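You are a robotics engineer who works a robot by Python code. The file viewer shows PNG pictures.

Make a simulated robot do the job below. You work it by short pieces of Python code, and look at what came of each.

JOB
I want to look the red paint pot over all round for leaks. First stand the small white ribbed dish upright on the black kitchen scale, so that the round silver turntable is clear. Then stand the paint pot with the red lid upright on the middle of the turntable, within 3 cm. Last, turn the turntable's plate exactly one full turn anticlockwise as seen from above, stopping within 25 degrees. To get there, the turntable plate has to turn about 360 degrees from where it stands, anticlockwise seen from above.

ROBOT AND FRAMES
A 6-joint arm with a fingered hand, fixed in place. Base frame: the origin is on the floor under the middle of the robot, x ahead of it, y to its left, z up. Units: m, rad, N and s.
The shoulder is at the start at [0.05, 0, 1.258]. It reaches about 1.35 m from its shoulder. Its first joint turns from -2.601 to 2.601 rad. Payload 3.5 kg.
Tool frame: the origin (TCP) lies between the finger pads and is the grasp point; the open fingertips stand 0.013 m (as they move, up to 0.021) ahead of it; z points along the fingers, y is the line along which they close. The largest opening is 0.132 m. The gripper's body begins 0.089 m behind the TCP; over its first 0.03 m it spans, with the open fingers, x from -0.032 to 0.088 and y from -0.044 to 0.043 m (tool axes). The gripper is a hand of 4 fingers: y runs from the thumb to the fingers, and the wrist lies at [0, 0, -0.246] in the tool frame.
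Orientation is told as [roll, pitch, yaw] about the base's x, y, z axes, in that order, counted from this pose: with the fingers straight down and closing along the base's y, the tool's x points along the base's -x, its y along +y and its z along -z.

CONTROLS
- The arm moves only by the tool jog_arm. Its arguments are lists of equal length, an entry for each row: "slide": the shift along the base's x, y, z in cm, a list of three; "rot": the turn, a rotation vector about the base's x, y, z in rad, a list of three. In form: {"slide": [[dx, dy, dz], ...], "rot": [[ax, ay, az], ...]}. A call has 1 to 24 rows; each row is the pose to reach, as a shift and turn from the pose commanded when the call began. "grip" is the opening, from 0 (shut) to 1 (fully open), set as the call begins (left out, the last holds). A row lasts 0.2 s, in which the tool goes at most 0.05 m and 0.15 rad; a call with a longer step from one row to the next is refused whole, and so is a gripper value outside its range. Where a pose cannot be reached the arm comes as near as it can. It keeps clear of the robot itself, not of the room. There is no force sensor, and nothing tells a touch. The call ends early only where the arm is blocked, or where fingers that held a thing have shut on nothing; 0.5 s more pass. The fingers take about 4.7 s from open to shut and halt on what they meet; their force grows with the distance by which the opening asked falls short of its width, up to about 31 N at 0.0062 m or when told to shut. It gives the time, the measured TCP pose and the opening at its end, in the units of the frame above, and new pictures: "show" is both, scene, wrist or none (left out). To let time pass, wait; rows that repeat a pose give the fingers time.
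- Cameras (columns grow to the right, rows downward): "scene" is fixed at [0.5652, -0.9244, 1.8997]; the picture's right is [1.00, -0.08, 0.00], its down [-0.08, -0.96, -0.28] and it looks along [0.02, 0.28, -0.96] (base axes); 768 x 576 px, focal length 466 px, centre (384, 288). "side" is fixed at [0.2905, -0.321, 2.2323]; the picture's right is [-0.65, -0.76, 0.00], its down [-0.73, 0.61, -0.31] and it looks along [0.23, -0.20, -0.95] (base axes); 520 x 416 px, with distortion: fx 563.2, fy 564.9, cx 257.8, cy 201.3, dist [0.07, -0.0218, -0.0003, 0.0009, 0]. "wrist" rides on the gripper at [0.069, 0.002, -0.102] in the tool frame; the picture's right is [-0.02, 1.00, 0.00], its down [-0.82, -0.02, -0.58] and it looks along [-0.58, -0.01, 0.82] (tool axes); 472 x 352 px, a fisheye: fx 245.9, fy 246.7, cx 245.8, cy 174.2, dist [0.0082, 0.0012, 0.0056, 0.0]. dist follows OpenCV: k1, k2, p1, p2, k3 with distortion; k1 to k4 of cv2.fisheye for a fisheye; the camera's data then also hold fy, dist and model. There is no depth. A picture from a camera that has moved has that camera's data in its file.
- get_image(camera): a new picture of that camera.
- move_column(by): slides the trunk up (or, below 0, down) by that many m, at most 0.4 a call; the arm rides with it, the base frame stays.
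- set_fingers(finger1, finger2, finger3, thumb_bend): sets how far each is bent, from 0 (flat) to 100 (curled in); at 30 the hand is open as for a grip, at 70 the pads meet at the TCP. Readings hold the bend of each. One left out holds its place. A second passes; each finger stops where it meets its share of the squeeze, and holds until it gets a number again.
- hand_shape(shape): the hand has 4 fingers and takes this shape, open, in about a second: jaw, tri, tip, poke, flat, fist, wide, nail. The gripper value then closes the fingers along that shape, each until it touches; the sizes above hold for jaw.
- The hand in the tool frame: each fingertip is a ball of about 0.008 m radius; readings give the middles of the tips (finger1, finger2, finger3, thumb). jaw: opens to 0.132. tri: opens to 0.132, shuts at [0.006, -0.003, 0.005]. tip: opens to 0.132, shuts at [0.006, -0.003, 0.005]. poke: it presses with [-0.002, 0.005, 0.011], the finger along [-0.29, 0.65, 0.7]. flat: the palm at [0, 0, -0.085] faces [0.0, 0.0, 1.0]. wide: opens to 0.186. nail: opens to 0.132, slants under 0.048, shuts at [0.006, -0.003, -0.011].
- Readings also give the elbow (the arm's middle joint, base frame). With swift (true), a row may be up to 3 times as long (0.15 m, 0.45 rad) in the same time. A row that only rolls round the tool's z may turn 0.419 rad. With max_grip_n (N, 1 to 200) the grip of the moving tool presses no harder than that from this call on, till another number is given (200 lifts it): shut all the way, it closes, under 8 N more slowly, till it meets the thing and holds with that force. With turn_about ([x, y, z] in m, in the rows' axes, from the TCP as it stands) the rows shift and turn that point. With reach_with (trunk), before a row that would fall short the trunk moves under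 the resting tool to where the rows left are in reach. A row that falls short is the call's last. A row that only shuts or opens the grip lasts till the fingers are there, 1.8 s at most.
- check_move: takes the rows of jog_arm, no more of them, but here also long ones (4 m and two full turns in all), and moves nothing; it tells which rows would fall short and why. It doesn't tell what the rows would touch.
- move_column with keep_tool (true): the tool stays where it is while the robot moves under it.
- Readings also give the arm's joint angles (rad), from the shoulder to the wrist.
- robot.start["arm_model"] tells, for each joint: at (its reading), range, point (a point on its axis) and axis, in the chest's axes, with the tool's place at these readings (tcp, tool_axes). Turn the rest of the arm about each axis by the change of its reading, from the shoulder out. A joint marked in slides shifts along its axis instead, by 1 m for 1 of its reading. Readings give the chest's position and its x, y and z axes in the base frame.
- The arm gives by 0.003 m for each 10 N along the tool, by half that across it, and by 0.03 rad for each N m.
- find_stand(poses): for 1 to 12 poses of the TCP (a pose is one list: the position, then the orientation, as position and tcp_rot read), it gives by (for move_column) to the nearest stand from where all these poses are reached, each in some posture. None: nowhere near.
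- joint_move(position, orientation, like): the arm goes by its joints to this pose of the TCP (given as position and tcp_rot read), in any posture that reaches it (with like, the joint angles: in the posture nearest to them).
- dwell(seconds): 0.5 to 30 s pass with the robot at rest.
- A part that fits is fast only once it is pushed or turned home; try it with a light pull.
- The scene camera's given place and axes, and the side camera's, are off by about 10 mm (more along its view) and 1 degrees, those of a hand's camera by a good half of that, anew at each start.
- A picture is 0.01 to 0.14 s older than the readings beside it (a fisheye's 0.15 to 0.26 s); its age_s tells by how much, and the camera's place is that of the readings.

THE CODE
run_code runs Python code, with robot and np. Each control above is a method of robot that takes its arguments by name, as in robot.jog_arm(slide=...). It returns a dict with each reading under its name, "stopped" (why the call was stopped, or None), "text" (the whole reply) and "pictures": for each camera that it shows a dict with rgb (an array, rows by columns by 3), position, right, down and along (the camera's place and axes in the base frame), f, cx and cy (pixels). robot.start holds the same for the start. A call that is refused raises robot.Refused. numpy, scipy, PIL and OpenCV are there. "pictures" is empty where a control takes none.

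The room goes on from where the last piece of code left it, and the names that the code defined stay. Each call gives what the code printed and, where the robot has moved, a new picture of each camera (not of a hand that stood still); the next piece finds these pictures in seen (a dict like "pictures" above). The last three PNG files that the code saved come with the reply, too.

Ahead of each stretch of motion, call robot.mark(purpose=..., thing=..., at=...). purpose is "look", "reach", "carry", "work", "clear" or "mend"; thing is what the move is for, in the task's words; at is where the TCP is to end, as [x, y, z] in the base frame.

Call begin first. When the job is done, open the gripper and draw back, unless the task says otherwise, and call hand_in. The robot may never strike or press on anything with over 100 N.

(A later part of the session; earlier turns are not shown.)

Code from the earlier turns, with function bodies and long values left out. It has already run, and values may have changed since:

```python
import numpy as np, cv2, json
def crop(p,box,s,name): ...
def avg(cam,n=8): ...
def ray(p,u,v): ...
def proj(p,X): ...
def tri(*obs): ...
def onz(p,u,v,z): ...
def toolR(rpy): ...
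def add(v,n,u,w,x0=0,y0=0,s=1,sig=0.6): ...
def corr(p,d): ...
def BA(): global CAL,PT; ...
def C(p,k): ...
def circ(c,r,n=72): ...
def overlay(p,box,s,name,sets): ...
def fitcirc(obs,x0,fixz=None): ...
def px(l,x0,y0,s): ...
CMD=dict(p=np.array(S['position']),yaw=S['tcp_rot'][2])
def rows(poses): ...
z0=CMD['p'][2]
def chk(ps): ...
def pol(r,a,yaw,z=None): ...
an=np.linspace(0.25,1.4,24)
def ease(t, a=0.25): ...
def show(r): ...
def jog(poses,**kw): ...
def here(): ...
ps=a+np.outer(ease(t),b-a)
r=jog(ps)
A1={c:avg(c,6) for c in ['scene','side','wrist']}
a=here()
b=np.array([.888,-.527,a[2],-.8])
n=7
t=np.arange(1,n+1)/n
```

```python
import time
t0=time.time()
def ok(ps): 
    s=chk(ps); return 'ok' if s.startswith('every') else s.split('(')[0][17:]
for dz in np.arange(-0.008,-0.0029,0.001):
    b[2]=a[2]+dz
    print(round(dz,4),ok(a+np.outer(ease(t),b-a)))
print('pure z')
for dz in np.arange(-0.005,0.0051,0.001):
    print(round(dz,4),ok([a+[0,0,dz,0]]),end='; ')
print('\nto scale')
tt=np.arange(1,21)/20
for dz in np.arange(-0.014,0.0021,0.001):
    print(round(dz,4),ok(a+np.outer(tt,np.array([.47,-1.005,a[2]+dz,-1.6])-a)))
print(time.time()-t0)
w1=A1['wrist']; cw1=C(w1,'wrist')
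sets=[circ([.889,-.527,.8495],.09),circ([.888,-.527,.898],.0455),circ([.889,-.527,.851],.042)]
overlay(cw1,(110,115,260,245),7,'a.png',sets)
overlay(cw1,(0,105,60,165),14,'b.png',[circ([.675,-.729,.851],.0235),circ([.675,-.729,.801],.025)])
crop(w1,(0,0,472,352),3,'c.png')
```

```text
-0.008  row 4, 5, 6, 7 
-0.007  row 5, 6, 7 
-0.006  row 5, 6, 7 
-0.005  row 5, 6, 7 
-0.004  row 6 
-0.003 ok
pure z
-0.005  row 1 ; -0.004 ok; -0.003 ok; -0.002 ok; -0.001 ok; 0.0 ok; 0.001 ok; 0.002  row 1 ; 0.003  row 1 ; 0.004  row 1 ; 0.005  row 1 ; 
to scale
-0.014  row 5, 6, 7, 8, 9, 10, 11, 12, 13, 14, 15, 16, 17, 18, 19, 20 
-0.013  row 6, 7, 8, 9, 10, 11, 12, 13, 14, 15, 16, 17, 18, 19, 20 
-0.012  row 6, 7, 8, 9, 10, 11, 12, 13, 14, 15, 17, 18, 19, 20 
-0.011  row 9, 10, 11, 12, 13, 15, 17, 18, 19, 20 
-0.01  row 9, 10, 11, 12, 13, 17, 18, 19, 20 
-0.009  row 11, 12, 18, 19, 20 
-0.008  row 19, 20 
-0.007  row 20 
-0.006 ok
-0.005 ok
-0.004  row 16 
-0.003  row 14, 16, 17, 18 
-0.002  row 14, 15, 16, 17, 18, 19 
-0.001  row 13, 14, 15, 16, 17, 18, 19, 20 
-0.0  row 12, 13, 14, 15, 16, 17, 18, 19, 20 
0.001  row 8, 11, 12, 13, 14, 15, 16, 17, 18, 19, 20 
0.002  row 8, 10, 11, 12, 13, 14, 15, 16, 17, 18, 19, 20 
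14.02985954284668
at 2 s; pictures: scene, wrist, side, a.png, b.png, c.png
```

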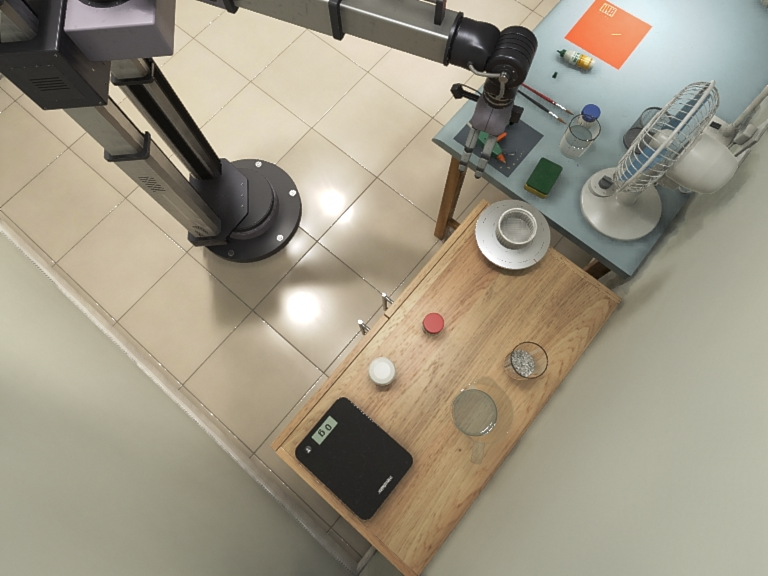

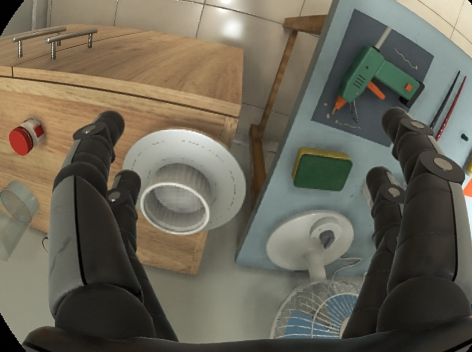

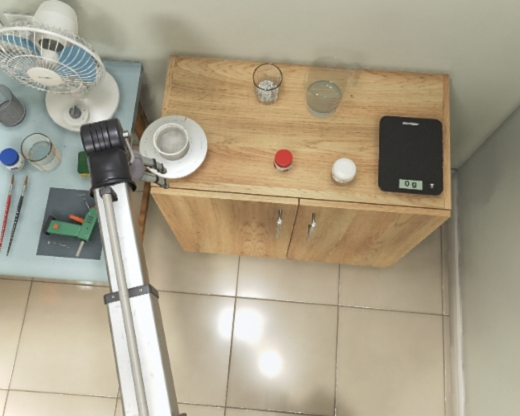

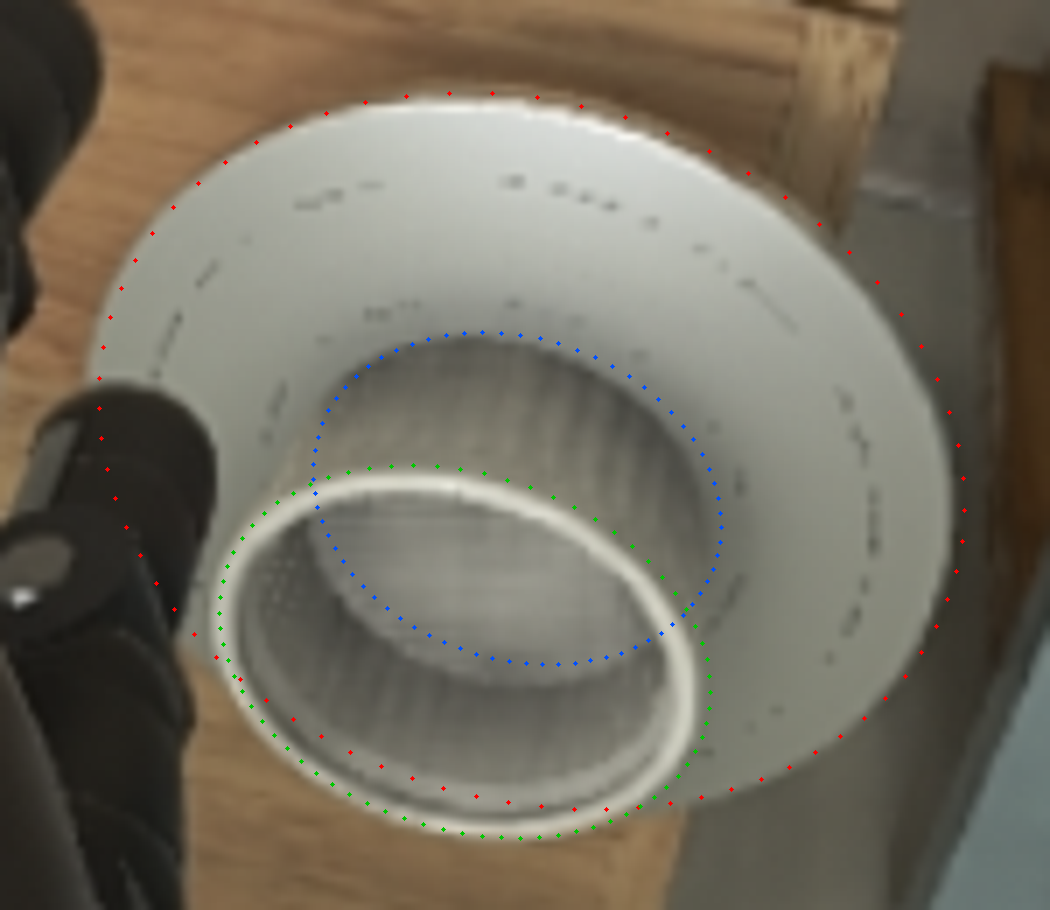

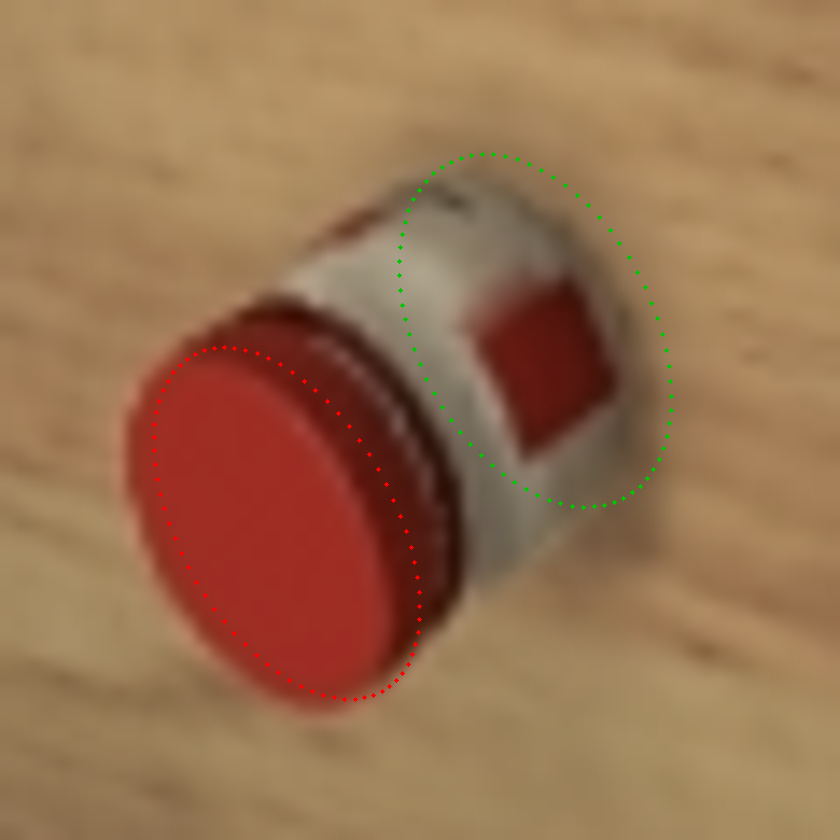

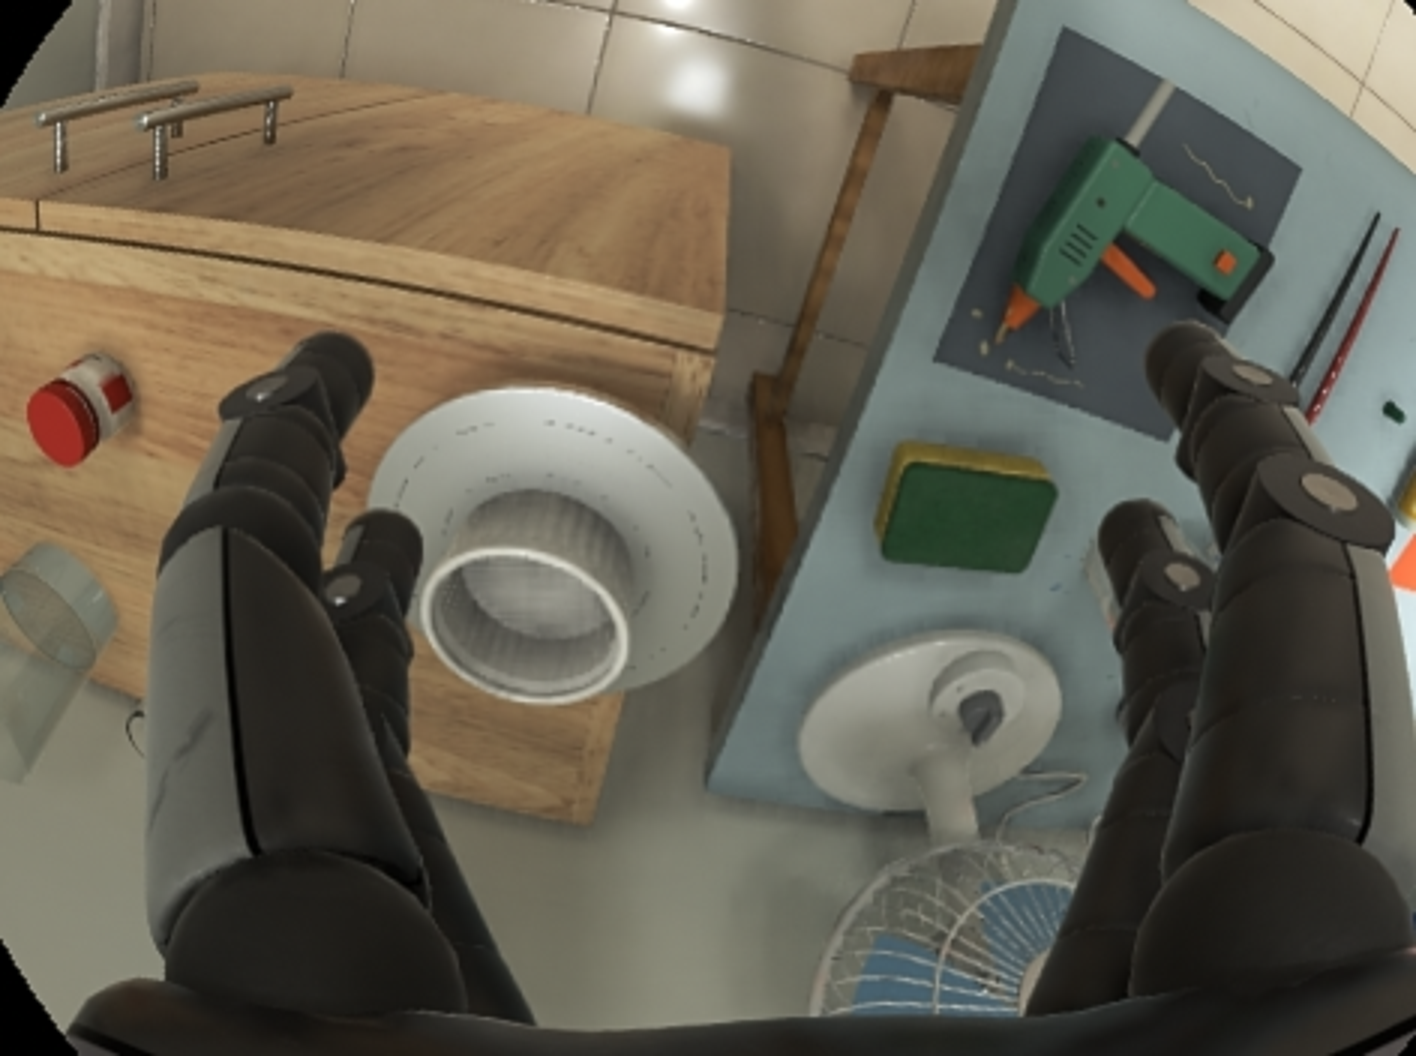

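```python
def level(ps,lo=-0.008,hi=0.008,step=0.001,verbose=True):
    # choose the small height trim that keeps the rows on the arm's level plane
    ps=np.array(ps,float); a=here()
    d=np.r_[0,np.cumsum(np.linalg.norm(np.diff(np.vstack([a,ps])[:,:2],axis=0),axis=1))][1:]
    f=d/max(d[-1],1e-9); good=[]
    for dz in np.arange(lo,hi+1e-6,step):
        q=ps.copy(); q[:,2]=a[2]+dz*f
        if ok(q)=='ok': good.append(dz)
    if verbose: print('good',np.round(good,4))
    if not good: return None
    q=ps.copy(); q[:,2]=a[2]+good[len(good)//2]*f
    return q
def jog(poses,**kw):
    r=robot.jog_arm(**rows(poses),**kw)
    if r['stopped'] is None and 'out of reach' not in r['text']:
        CMD['p']=np.array(poses[-1][:3],float); CMD['yaw']=float(poses[-1][3]); r['fine']=True
    else:
        CMD['p']=np.array(r['position']); y=r['tcp_rot'][2]
        CMD['yaw']=y+2*np.pi*np.round((-r['joint angles'][0]-r['joint angles'][6]-np.pi/2-y)/(2*np.pi)); r['fine']=False
    print(r['text'])
    return r
def col(by):
    r=robot.move_column(by=float(by)); CMD['p']=CMD['p']+[0,0,by]; print(r['text']); return r
def line(x,y,yaw,n):
    a=here(); return a+np.outer(ease(np.arange(1,n+1)/n),np.array([x,y,a[2],yaw])-a)
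q=level(line(.888,-.528,-.8,6),-0.005,0.002)
robot.mark(purpose='reach',thing='small white ribbed dish',at=[0.888,-0.528,0.883])
r=jog(q); R2=r
```

```text
good [-0.003 -0.002 -0.001  0.   ]
clock: 3.3
position: [0.8295, -0.4218, 1.0119]
tcp_rot: [0.003, 0.004, -0.588]
finger_gap: 0.1319
shape: jaw
bend: [30.0, 30.0, 30.0, 30.0]
fingertips: [[0.0182, 0.0741, 0.0051], [-0.0181, 0.0745, 0.0047], [-0.0179, -0.074, 0.0044], [0.0181, -0.0749, 0.005]]
joint angles: [0.497, 0.0, 0.213, 0.195, 0.003, -1.574, -1.482]
elbow: [0.742, -0.3767, 1.2589]
out of reach, approached as far as the arm can: row 3 (row 3: the arm can't take that pose from this posture; short by 0.036 m and 0.07 rad)
joints allow a turn about the tool's z of: [4.363, -1.396]
trunk travel left (down, up): [-0.923, 0.047]
chest position: [-0.0003, 0.0003, 1.258]
chest axes: [[1.0, 0.0, 0.0002], [0.0, 1.0, -0.0002], [-0.0002, 0.0002, 1.0]]
at 3 s; pictures: scene, wrist, side
```

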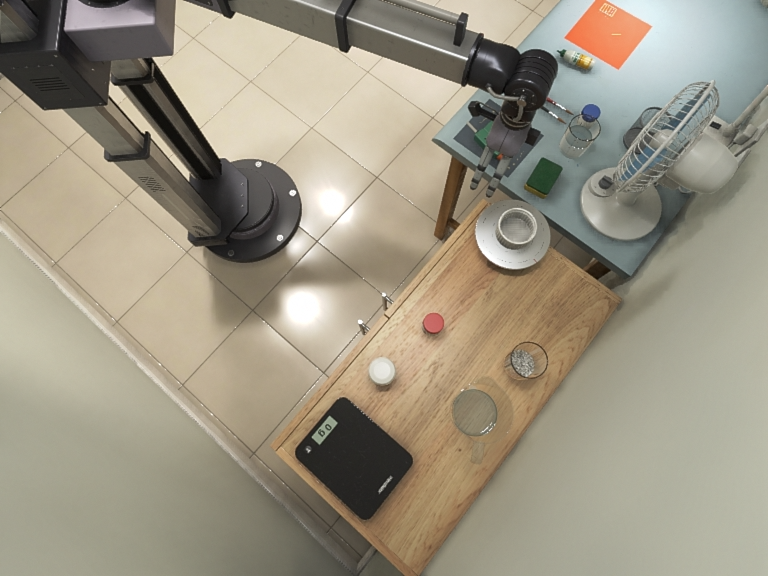

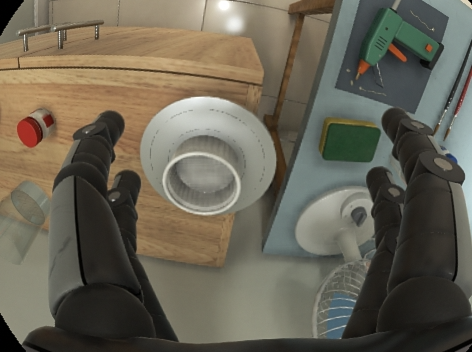

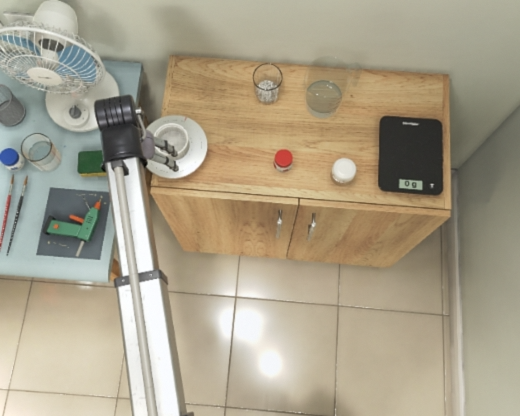

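```python
import re
A2={c:avg(c,6) for c in ['scene','side','wrist']}
print(q)
def fails(ps):
    s=ok(ps); return [] if s=='ok' else [int(x) for x in re.findall(r'\d+',s)]
a=here()
dzs=np.arange(-0.0055,0.0031,0.0004)
for k in range(2):
    print('here',''.join('.' if fails([a+[0,0,dz,0]]) else 'O' for dz in dzs))
print(dzs.round(4))
dzs=np.arange(-0.007,0.0041,0.0005); print(len(dzs))
def band(x,y,yaw,dz0=-0.0015):
    a=here(); ps=[[x,y,a[2]+dz0,yaw]]+[[x,y,a[2]+dz,yaw] for dz in dzs]
    f=fails(ps); g=[dz for i,dz in enumerate(dzs) if i+2 not in f]
    return ('F' if 1 in f else ' ')+''.join('.' if i+2 in f else 'O' for i in range(len(dzs))),(round(min(g),4),round(max(g),4)) if g else None
for x,y,yaw in [(a[0],a[1],a[3]),(a[0],a[1],-1.5),(a[0],a[1],-3),(.669,-.123,0),(.75,-.27,-.3),(.888,-.528,-.8),(.888,-.528,-2),(.888,-.528,-3.3),(.888,-.528,.5),(.78,-.63,-.8),(.675,-.729,-1),(.57,-.87,-1.3),(.47,-1.0,-1.6)]:
    print((x,y,yaw),band(x,y,yaw))
```

```text
[[ 0.81210066 -0.38856541  1.01170249 -0.52564327]
 [ 0.82884689 -0.41932989  1.01150337 -0.58617662]
 [ 0.84597569 -0.4507972   1.01129969 -0.64809287]
 [ 0.8631045  -0.48226451  1.01109602 -0.71000913]
 [ 0.87984385 -0.51301634  1.01089698 -0.77051759]
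 [ 0.888      -0.528       1.0108     -0.8       ]]
here .......OOOOOOOOOOOOOOO
here .......OOOOOOOOOOOOOOO
[-0.0055 -0.0051 -0.0047 -0.0043 -0.0039 -0.0035 -0.0031 -0.0027 -0.0023
 -0.0019 -0.0015 -0.0011 -0.0007 -0.0003  0.0001  0.0005  0.0009  0.0013
  0.0017  0.0021  0.0025  0.0029]
23
(np.float64(0.8295), np.float64(-0.4218), np.float64(-0.588)) (' ...........OOOOOOOOOOO.', (np.float64(-0.0015), np.float64(0.0035)))
(np.float64(0.8295), np.float64(-0.4218), -1.5) ('F..........OOOOOOOOOOOO.', (np.float64(-0.002), np.float64(0.0035)))
(np.float64(0.8295), np.float64(-0.4218), -3) ('F...........OOOOOOOOOOO.', (np.float64(-0.0015), np.float64(0.0035)))
(0.669, -0.123, 0) ('F.........OOOOOOOOOOOOO.', (np.float64(-0.0025), np.float64(0.0035)))
(0.75, -0.27, -0.3) ('F...........OOOOOOOOOOO.', (np.float64(-0.0015), np.float64(0.0035)))
(0.888, -0.528, -0.8) ('F..........OOOOOOOOOOOO.', (np.float64(-0.002), np.float64(0.0035)))
(0.888, -0.528, -2) ('F..........OOOOOOOOOOOOO', (np.float64(-0.002), np.float64(0.004)))
(0.888, -0.528, -3.3) ('F..........OOOOOOOOOOOOO', (np.float64(-0.002), np.float64(0.004)))
(0.888, -0.528, 0.5) ('F..........OOOOOOOOOOOOO', (np.float64(-0.002), np.float64(0.004)))
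(0.78, -0.63, -0.8) ('F..........OOOOOOOOOOOOO', (np.float64(-0.002), np.float64(0.004)))
(0.675, -0.729, -1) ('F..........OOOOOOOOOOOO.', (np.float64(-0.002), np.float64(0.0035)))
(0.57, -0.87, -1.3) ('F..........OOOOOOOOOOOOO', (np.float64(-0.002), np.float64(0.004)))
(0.47, -1.0, -1.6) ('F..........OOOOOOOOOOOOO', (np.float64(-0.002), np.float64(0.004)))
at 3 s; pictures: scene, wrist, side
```

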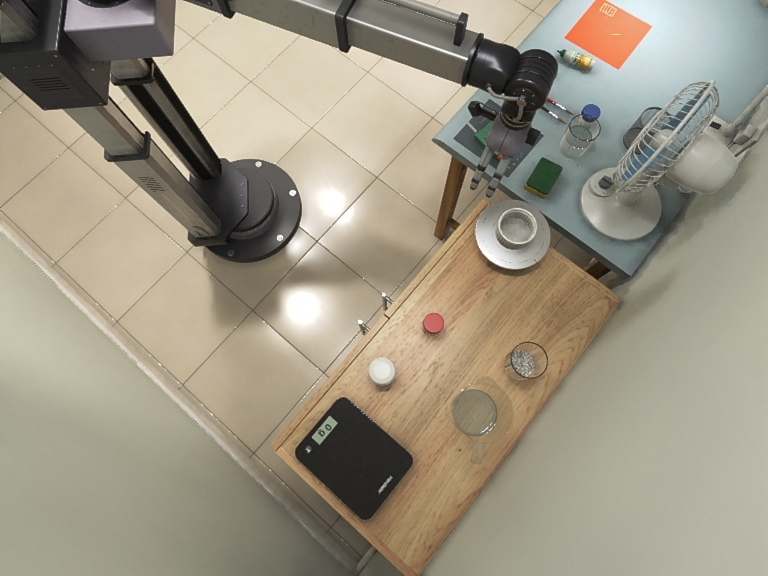

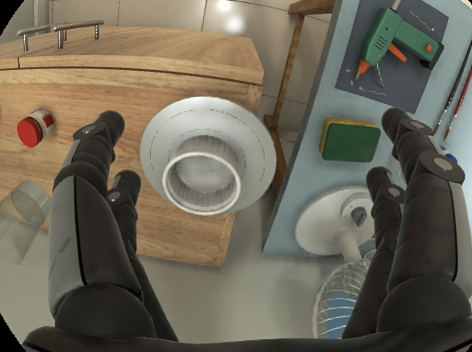

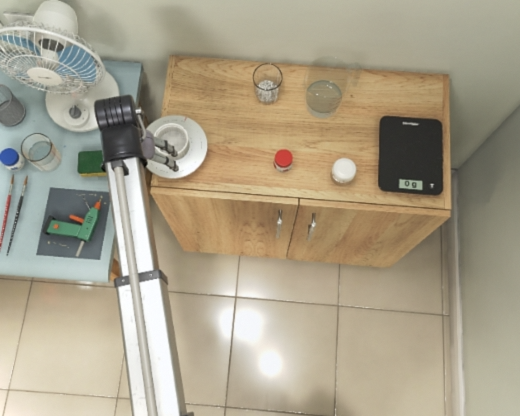

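```python
dzs=np.arange(-0.008,0.0081,0.001); print(dzs.round(4))
a=here()
for x,y,yaw in [(a[0],a[1],a[3]),(a[0],a[1],-3),(.669,-.123,0),(.888,-.528,-.8),(.888,-.528,a[3]),(.888,-.528,-3.3),(.675,-.729,-1),(.47,-1.0,-1.6),(.47,-1.0,a[3]),(.6,-.3,a[3])]:
    print(np.round((x,y,yaw),3),''.join('.' if fails([[x,y,a[2]+dz,yaw]]) else 'O' for dz in dzs))
print(robot.check_move(**rows([[.888,-.528,a[2],-.8]])))
print(robot.check_move(**rows([a]))['text'])
```

```text
[-0.008 -0.007 -0.006 -0.005 -0.004 -0.003 -0.002 -0.001  0.     0.001
  0.002  0.003  0.004  0.005  0.006  0.007  0.008]
[ 0.83  -0.422 -0.588] ......OOOOOO.....
[ 0.83  -0.422 -3.   ] .......OOOOO.....
[ 0.669 -0.123  0.   ] .........OOOOO...
[ 0.888 -0.528 -0.8  ] .......OOOOO.....
[ 0.888 -0.528 -0.588] .......OOOOO.....
[ 0.888 -0.528 -3.3  ] .......OOOOO.....
[ 0.675 -0.729 -1.   ] .........OOOOO...
[ 0.47 -1.   -1.6 ] .................
[ 0.47  -1.    -0.588] .................
[ 0.6   -0.3   -0.588] .........OOOOO...
{'stopped': None, 'text': 'every row is in reach\nfingertips at the last pose, as now bent (base frame): [[0.929, -0.462, 1.005], [0.954, -0.488, 1.005], [0.848, -0.591, 1.005], [0.823, -0.565, 1.005]]', 'every row is in reach': '', 'fingertips at the last pose, as now bent (base frame)': [[0.929, -0.462, 1.005], [0.954, -0.488, 1.005], [0.848, -0.591, 1.005], [0.823, -0.565, 1.005]], 'pictures': {}}
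every row is in reach
fingertips at the last pose, as now bent (base frame): [[0.856, -0.349, 1.005], [0.886, -0.369, 1.005], [0.804, -0.492, 1.005], [0.774, -0.472, 1.005]]
at 3 s; pictures: scene, wrist, side
```

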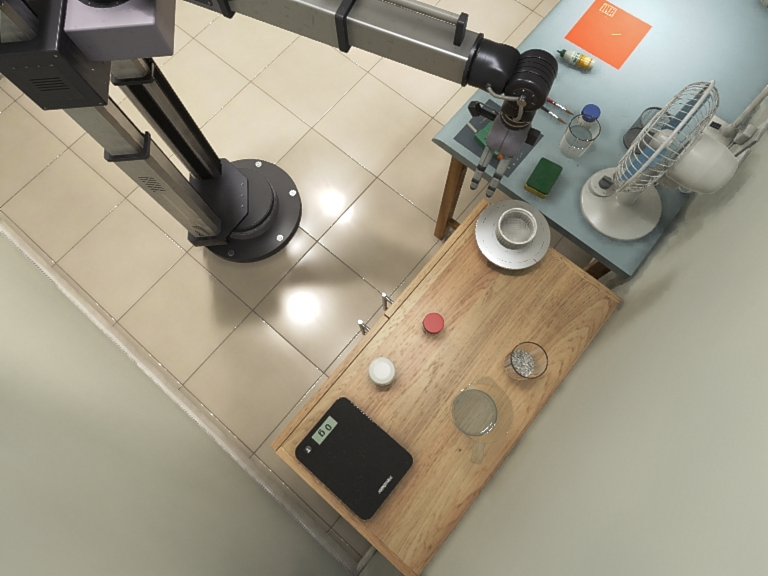

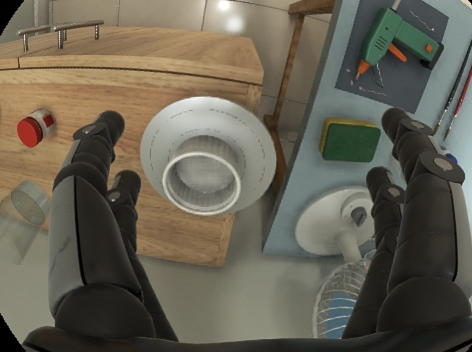

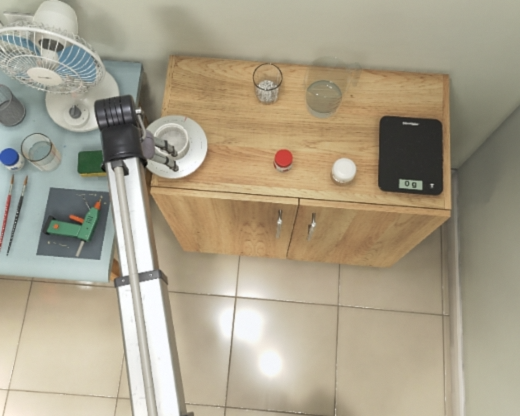

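```python
def like(x,y,yaw):
    j1=np.arctan2(-y,x-0.05); e=np.hypot(x-0.05,y)-0.48
    return [float(v) for v in (j1,0,e/2+0.005,e/2-0.005,0,-np.pi/2,-yaw-j1-np.pi/2)]
robot.mark(purpose='reach',thing='small white ribbed dish',at=[0.888,-0.528,0.883])
try:
    r=robot.joint_move(position=[.888,-.528,.97],orientation=[0,0,-.8],like=like(.888,-.528,-.8)); print(r['text'])
    CMD['p']=np.array([.888,-.528,.97]); CMD['yaw']=-.8
except robot.Refused as e:
    print('refused',e)
    r=jog(line(.888,-.528,-.8,5))
R3=r
```

```text
refused it found no way there; nothing moved
clock: 4.9
position: [0.8892, -0.528, 1.0119]
tcp_rot: [0.002, -0.001, -0.799]
finger_gap: 0.1319
shape: jaw
bend: [30.0, 30.0, 30.0, 30.0]
fingertips: [[0.0182, 0.0741, 0.0051], [-0.0181, 0.0745, 0.0047], [-0.0179, -0.074, 0.0044], [0.0181, -0.0749, 0.005]]
joint angles: [0.564, 0.0, 0.265, 0.248, 0.003, -1.569, -1.335]
elbow: [0.8044, -0.4751, 1.2585]
joints allow a turn about the tool's z of: [4.189, -1.571]
trunk travel left (down, up): [-0.923, 0.047]
chest position: [-0.0001, -0.0, 1.258]
chest axes: [[1.0, 0.0, 0.0], [0.0, 1.0, 0.0], [0.0, 0.0, 1.0]]
at 5 s; pictures: scene, wrist, side
```

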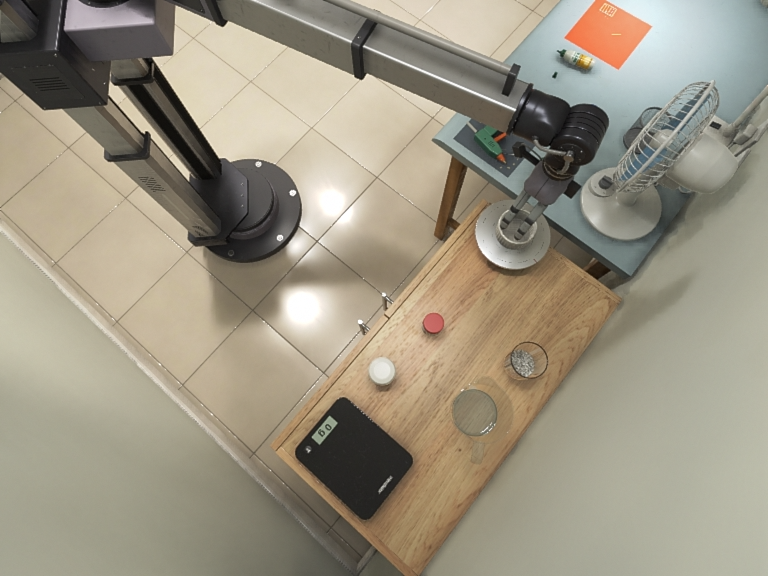

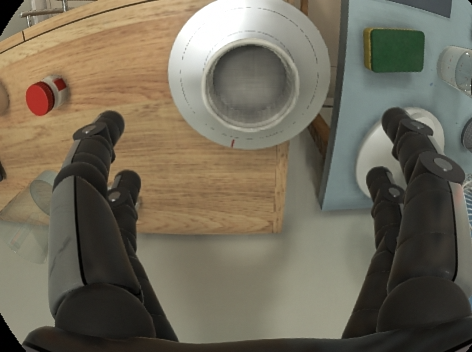

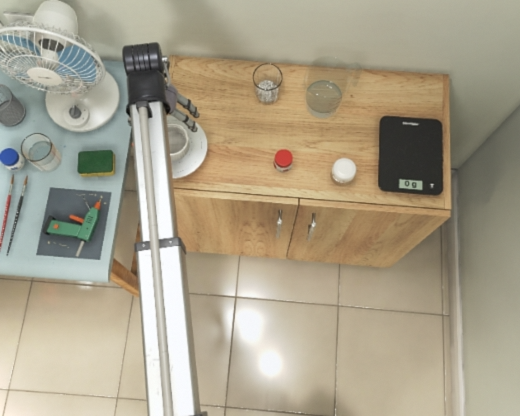

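```python
A3={c:avg(c,6) for c in ['scene','side','wrist']}
w2,w3=A2['wrist'],A3['wrist']
sets=[circ([.889,-.527,.8495],.09),circ([.888,-.527,.898],.0455),np.array([PT['mark']])]
overlay(C(w3,'wrist'),(160,0,340,160),6,'a.png',sets)
allp=[np.array(list(PT.values()))]
overlay(C(w2,'wrist'),(0,0,472,352),3,'b.png',allp)
overlay(C(w3,'wrist'),(0,0,472,352),3,'c.png',allp)
```

```text
at 5 s; pictures: a.png, b.png, c.png
```

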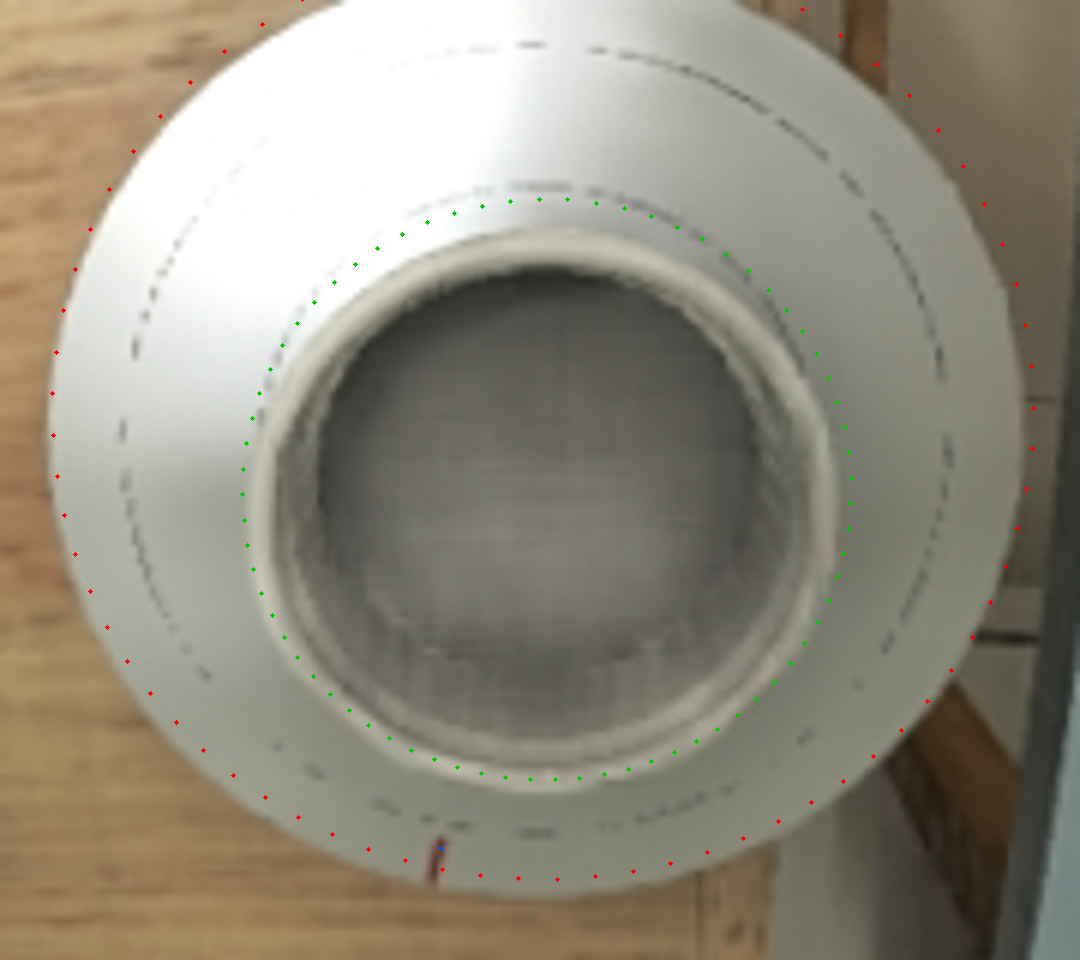

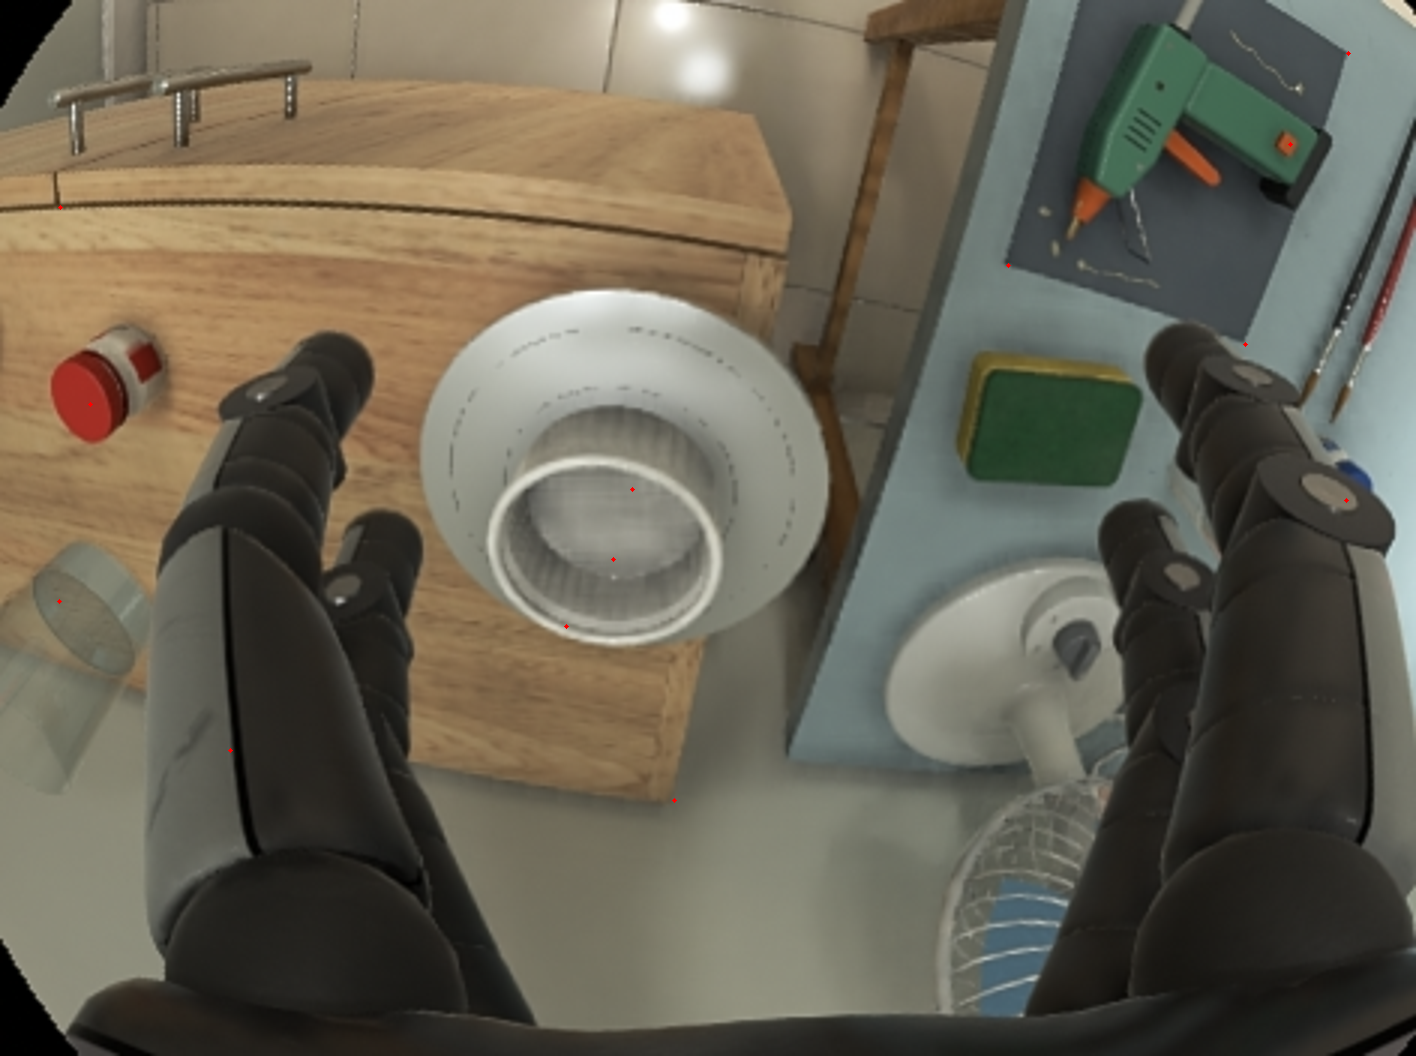

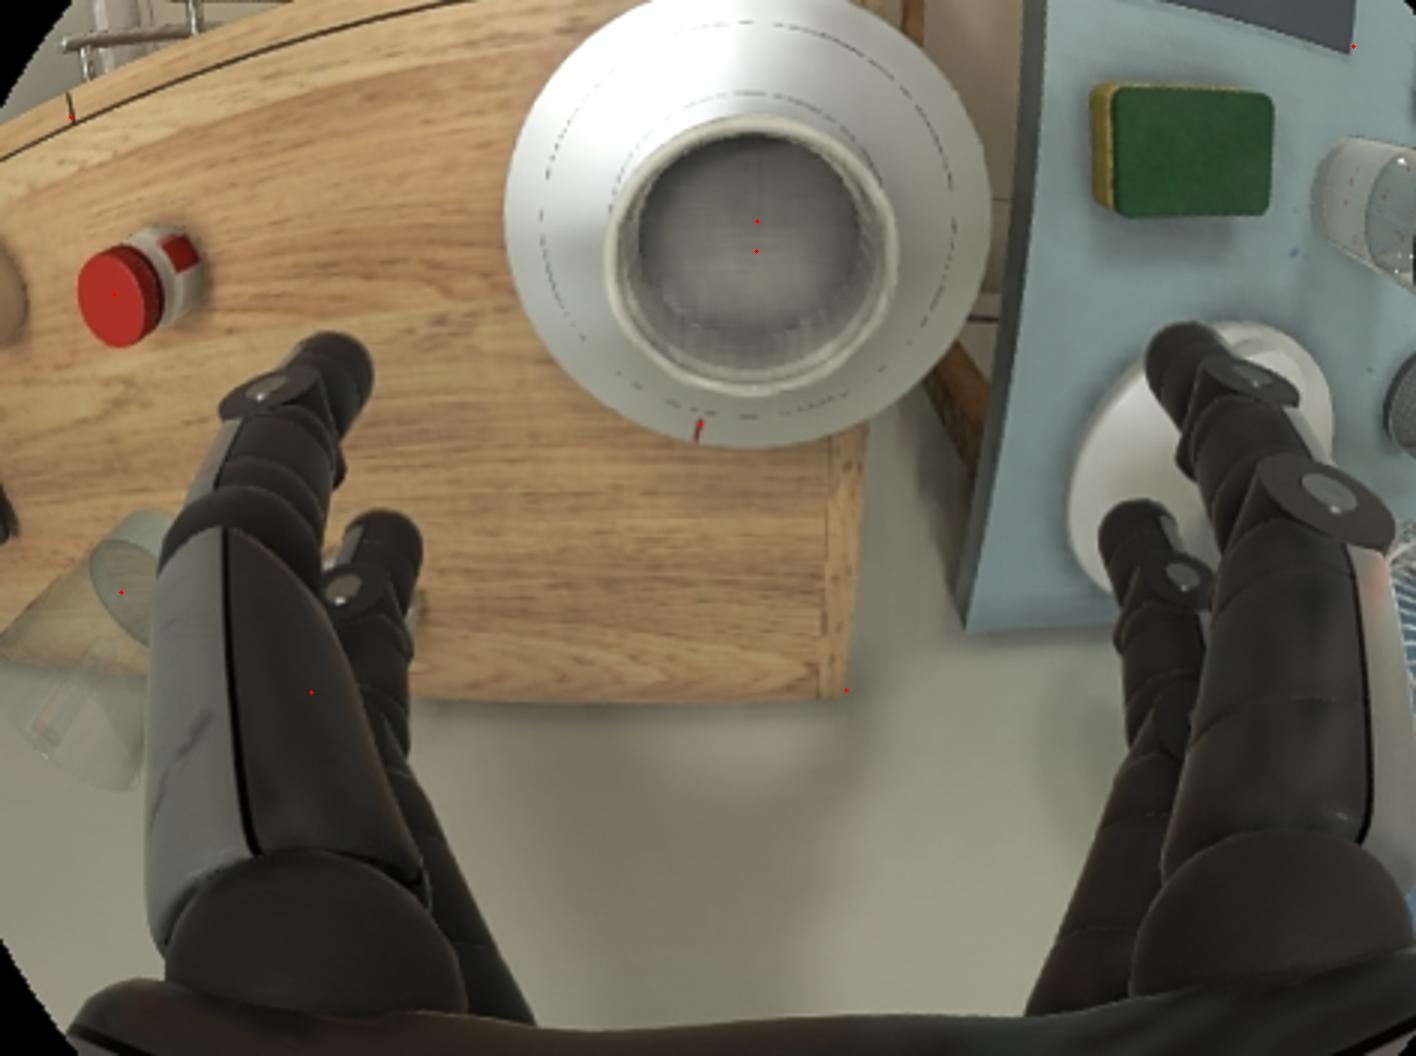

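```python
robot.mark(purpose='reach',thing='small white ribbed dish',at=[0.889,-0.528,0.884])
r=col(-0.128); R4=r
A4={c:avg(c,6) for c in ['scene','side','wrist']}
if r['stopped'] is None and abs(r['position'][2]-0.884)<0.004:
    r=jog([here()]*2,grip=0,max_grip_n=15); R5=r
crop(A4['wrist'],(0,0,472,352),3,'a.png')
```

```text
clock: 6.9
position: [0.8904, -0.5292, 0.8855]
tcp_rot: [0.002, -0.001, -0.799]
finger_gap: 0.1319
shape: jaw
bend: [30.0, 30.0, 30.0, 30.0]
fingertips: [[0.0182, 0.0741, 0.0051], [-0.0181, 0.0745, 0.0047], [-0.0179, -0.074, 0.0044], [0.0181, -0.0749, 0.005]]
joint angles: [0.564, 0.0, 0.265, 0.248, 0.003, -1.569, -1.335]
elbow: [0.8038, -0.4763, 1.1337]
trunk travel left (down, up): [-0.795, 0.175]
chest position: [-0.0007, -0.0004, 1.1315]
chest axes: [[1.0, 0.0, 0.0001], [0.0, 1.0, 0.0], [-0.0001, 0.0, 1.0]]
clock: 10.1
position: [0.8906, -0.5293, 0.8852]
tcp_rot: [0.002, -0.001, -0.799]
finger_gap: 0.0747
shape: jaw
bend: [47.0, 49.0, 47.0, 47.0]
fingertips: [[0.0174, 0.0449, 0.0053], [-0.0183, 0.0434, 0.0055], [-0.0182, -0.0443, 0.0053], [0.0191, -0.0459, 0.005]]
joint angles: [0.564, 0.0, 0.265, 0.248, 0.003, -1.569, -1.335]
elbow: [0.8038, -0.4763, 1.1337]
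joints allow a turn about the tool's z of: [4.189, -1.571]
trunk travel left (down, up): [-0.795, 0.175]
chest position: [-0.0004, -0.0005, 1.1314]
chest axes: [[1.0, 0.0, -0.0002], [0.0, 1.0, 0.0001], [0.0002, -0.0001, 1.0]]
at 10 s; pictures: scene, wrist, side, a.png
```

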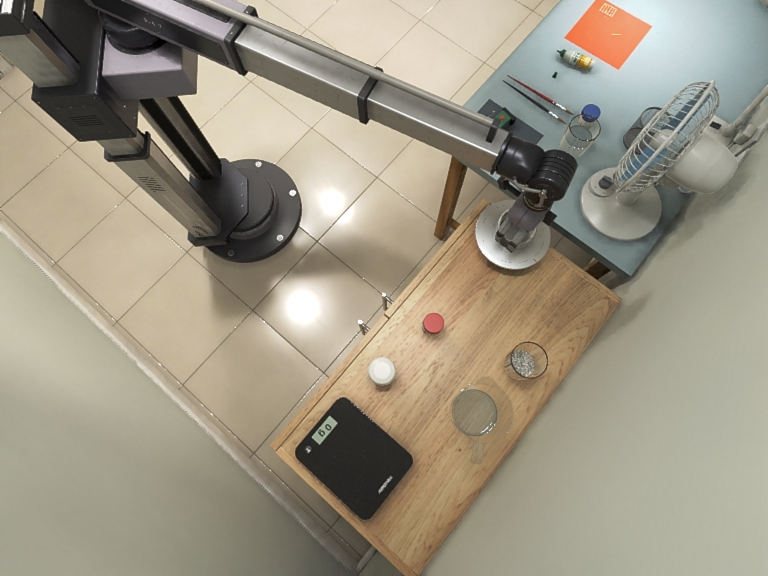

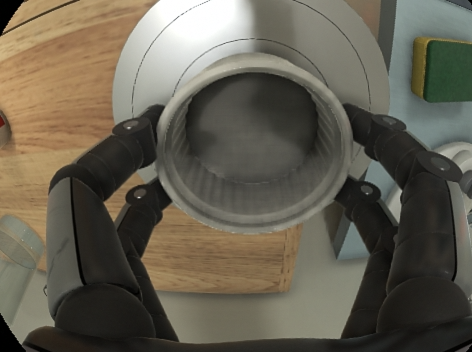

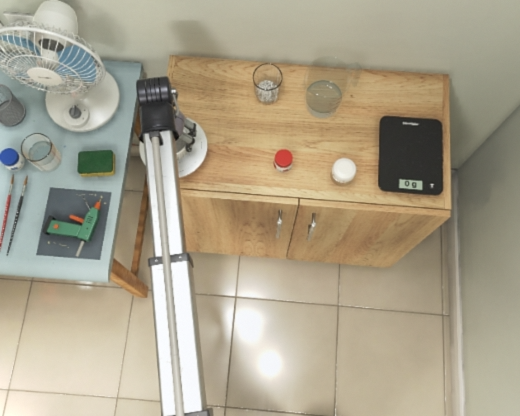

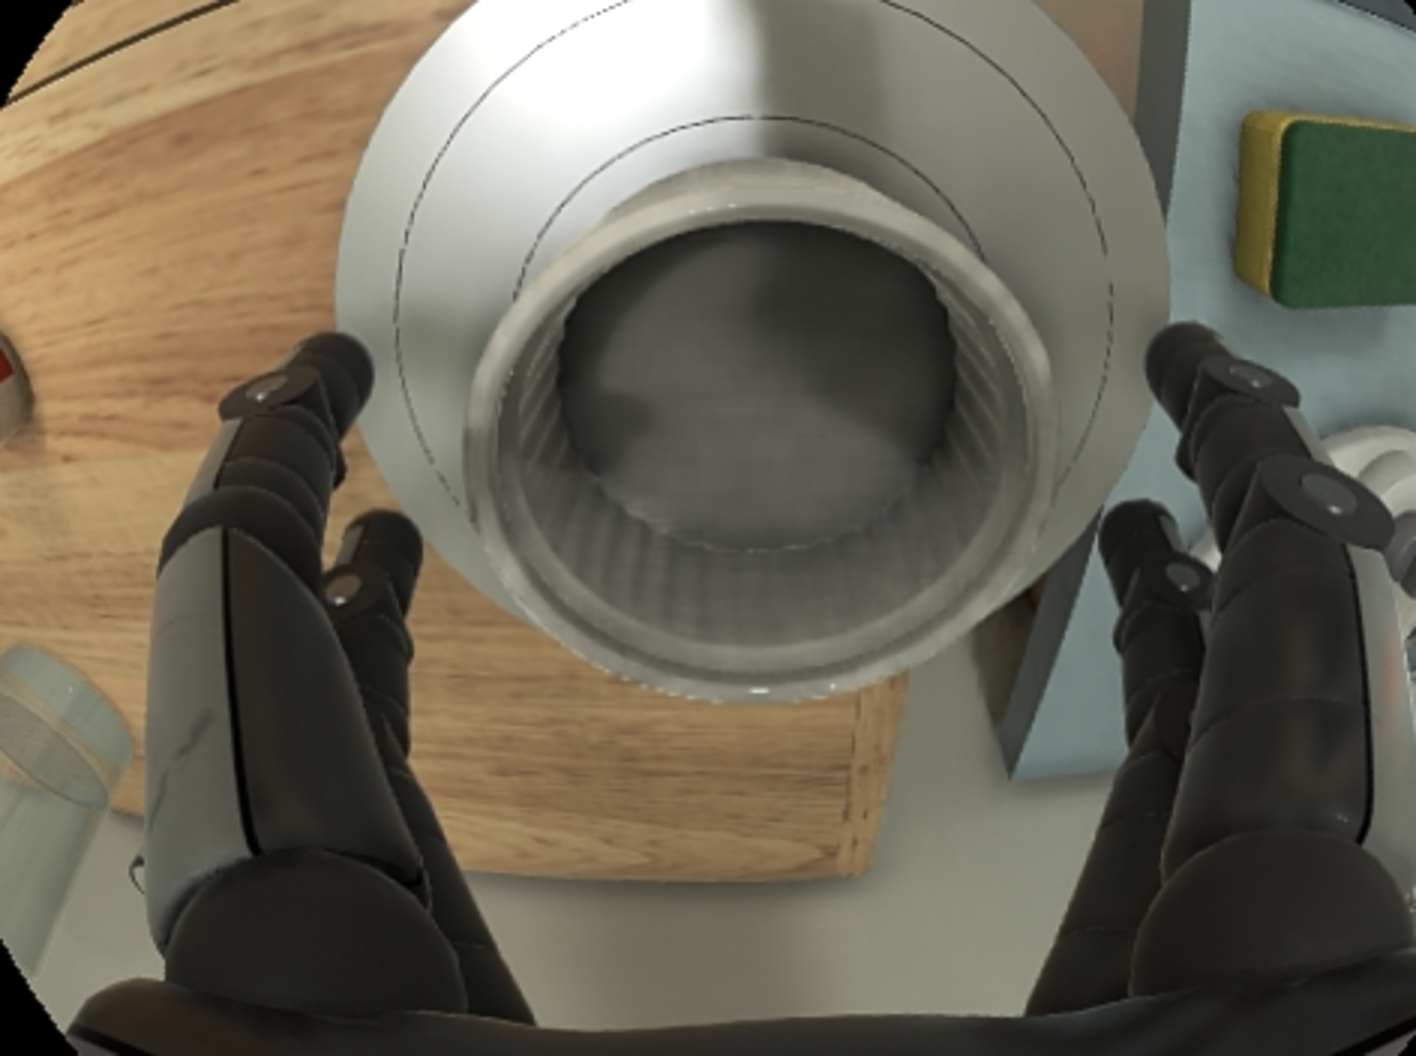

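```python
A5={c:avg(c,4) for c in ['wrist']}
robot.mark(purpose='carry',thing='small white ribbed dish',at=[0.468,-1.002,0.852])
r=col(0.045); R6=r
A6={c:avg(c,4) for c in ['wrist']}
def bowed(x,y,yaw,n,bow):
    a=here(); s=ease(np.arange(1,n+1)/n); q=a+np.outer(s,np.array([x,y,a[2],yaw])-a)
    q[:,:2]+=np.outer(np.sin(np.pi*s),bow); return q
q=bowed(.468,-1.002,-1.7,20,np.array([-.746,.666])*0.04)
print(np.linalg.norm(np.diff(q[:,:3],axis=0),axis=1).max(),chk(q))
```

```text
clock: 11.3
position: [0.89, -0.5304, 0.931]
tcp_rot: [0.002, -0.001, -0.799]
finger_gap: 0.0747
shape: jaw
bend: [47.0, 49.0, 47.0, 47.0]
fingertips: [[0.0174, 0.0449, 0.0053], [-0.0183, 0.0434, 0.0055], [-0.0182, -0.0443, 0.0053], [0.0191, -0.0459, 0.005]]
joint angles: [0.564, 0.0, 0.265, 0.248, 0.003, -1.569, -1.335]
elbow: [0.8055, -0.4741, 1.1745]
trunk travel left (down, up): [-0.84, 0.13]
chest position: [0.0011, -0.0014, 1.1764]
chest axes: [[1.0, 0.0, -0.0002], [0.0, 1.0, 0.0001], [0.0002, -0.0001, 1.0]]
0.03915479392071822 would fall short: row 16, 17, 18, 19 (row 16: the arm can't take that pose from this posture; short by 0.029 m and 0.035 rad; another posture of the arm reaches the last pose; with reach_with the robot looks for a place from which the rows are in reach)
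at 11 s; pictures: scene, wrist, side
```

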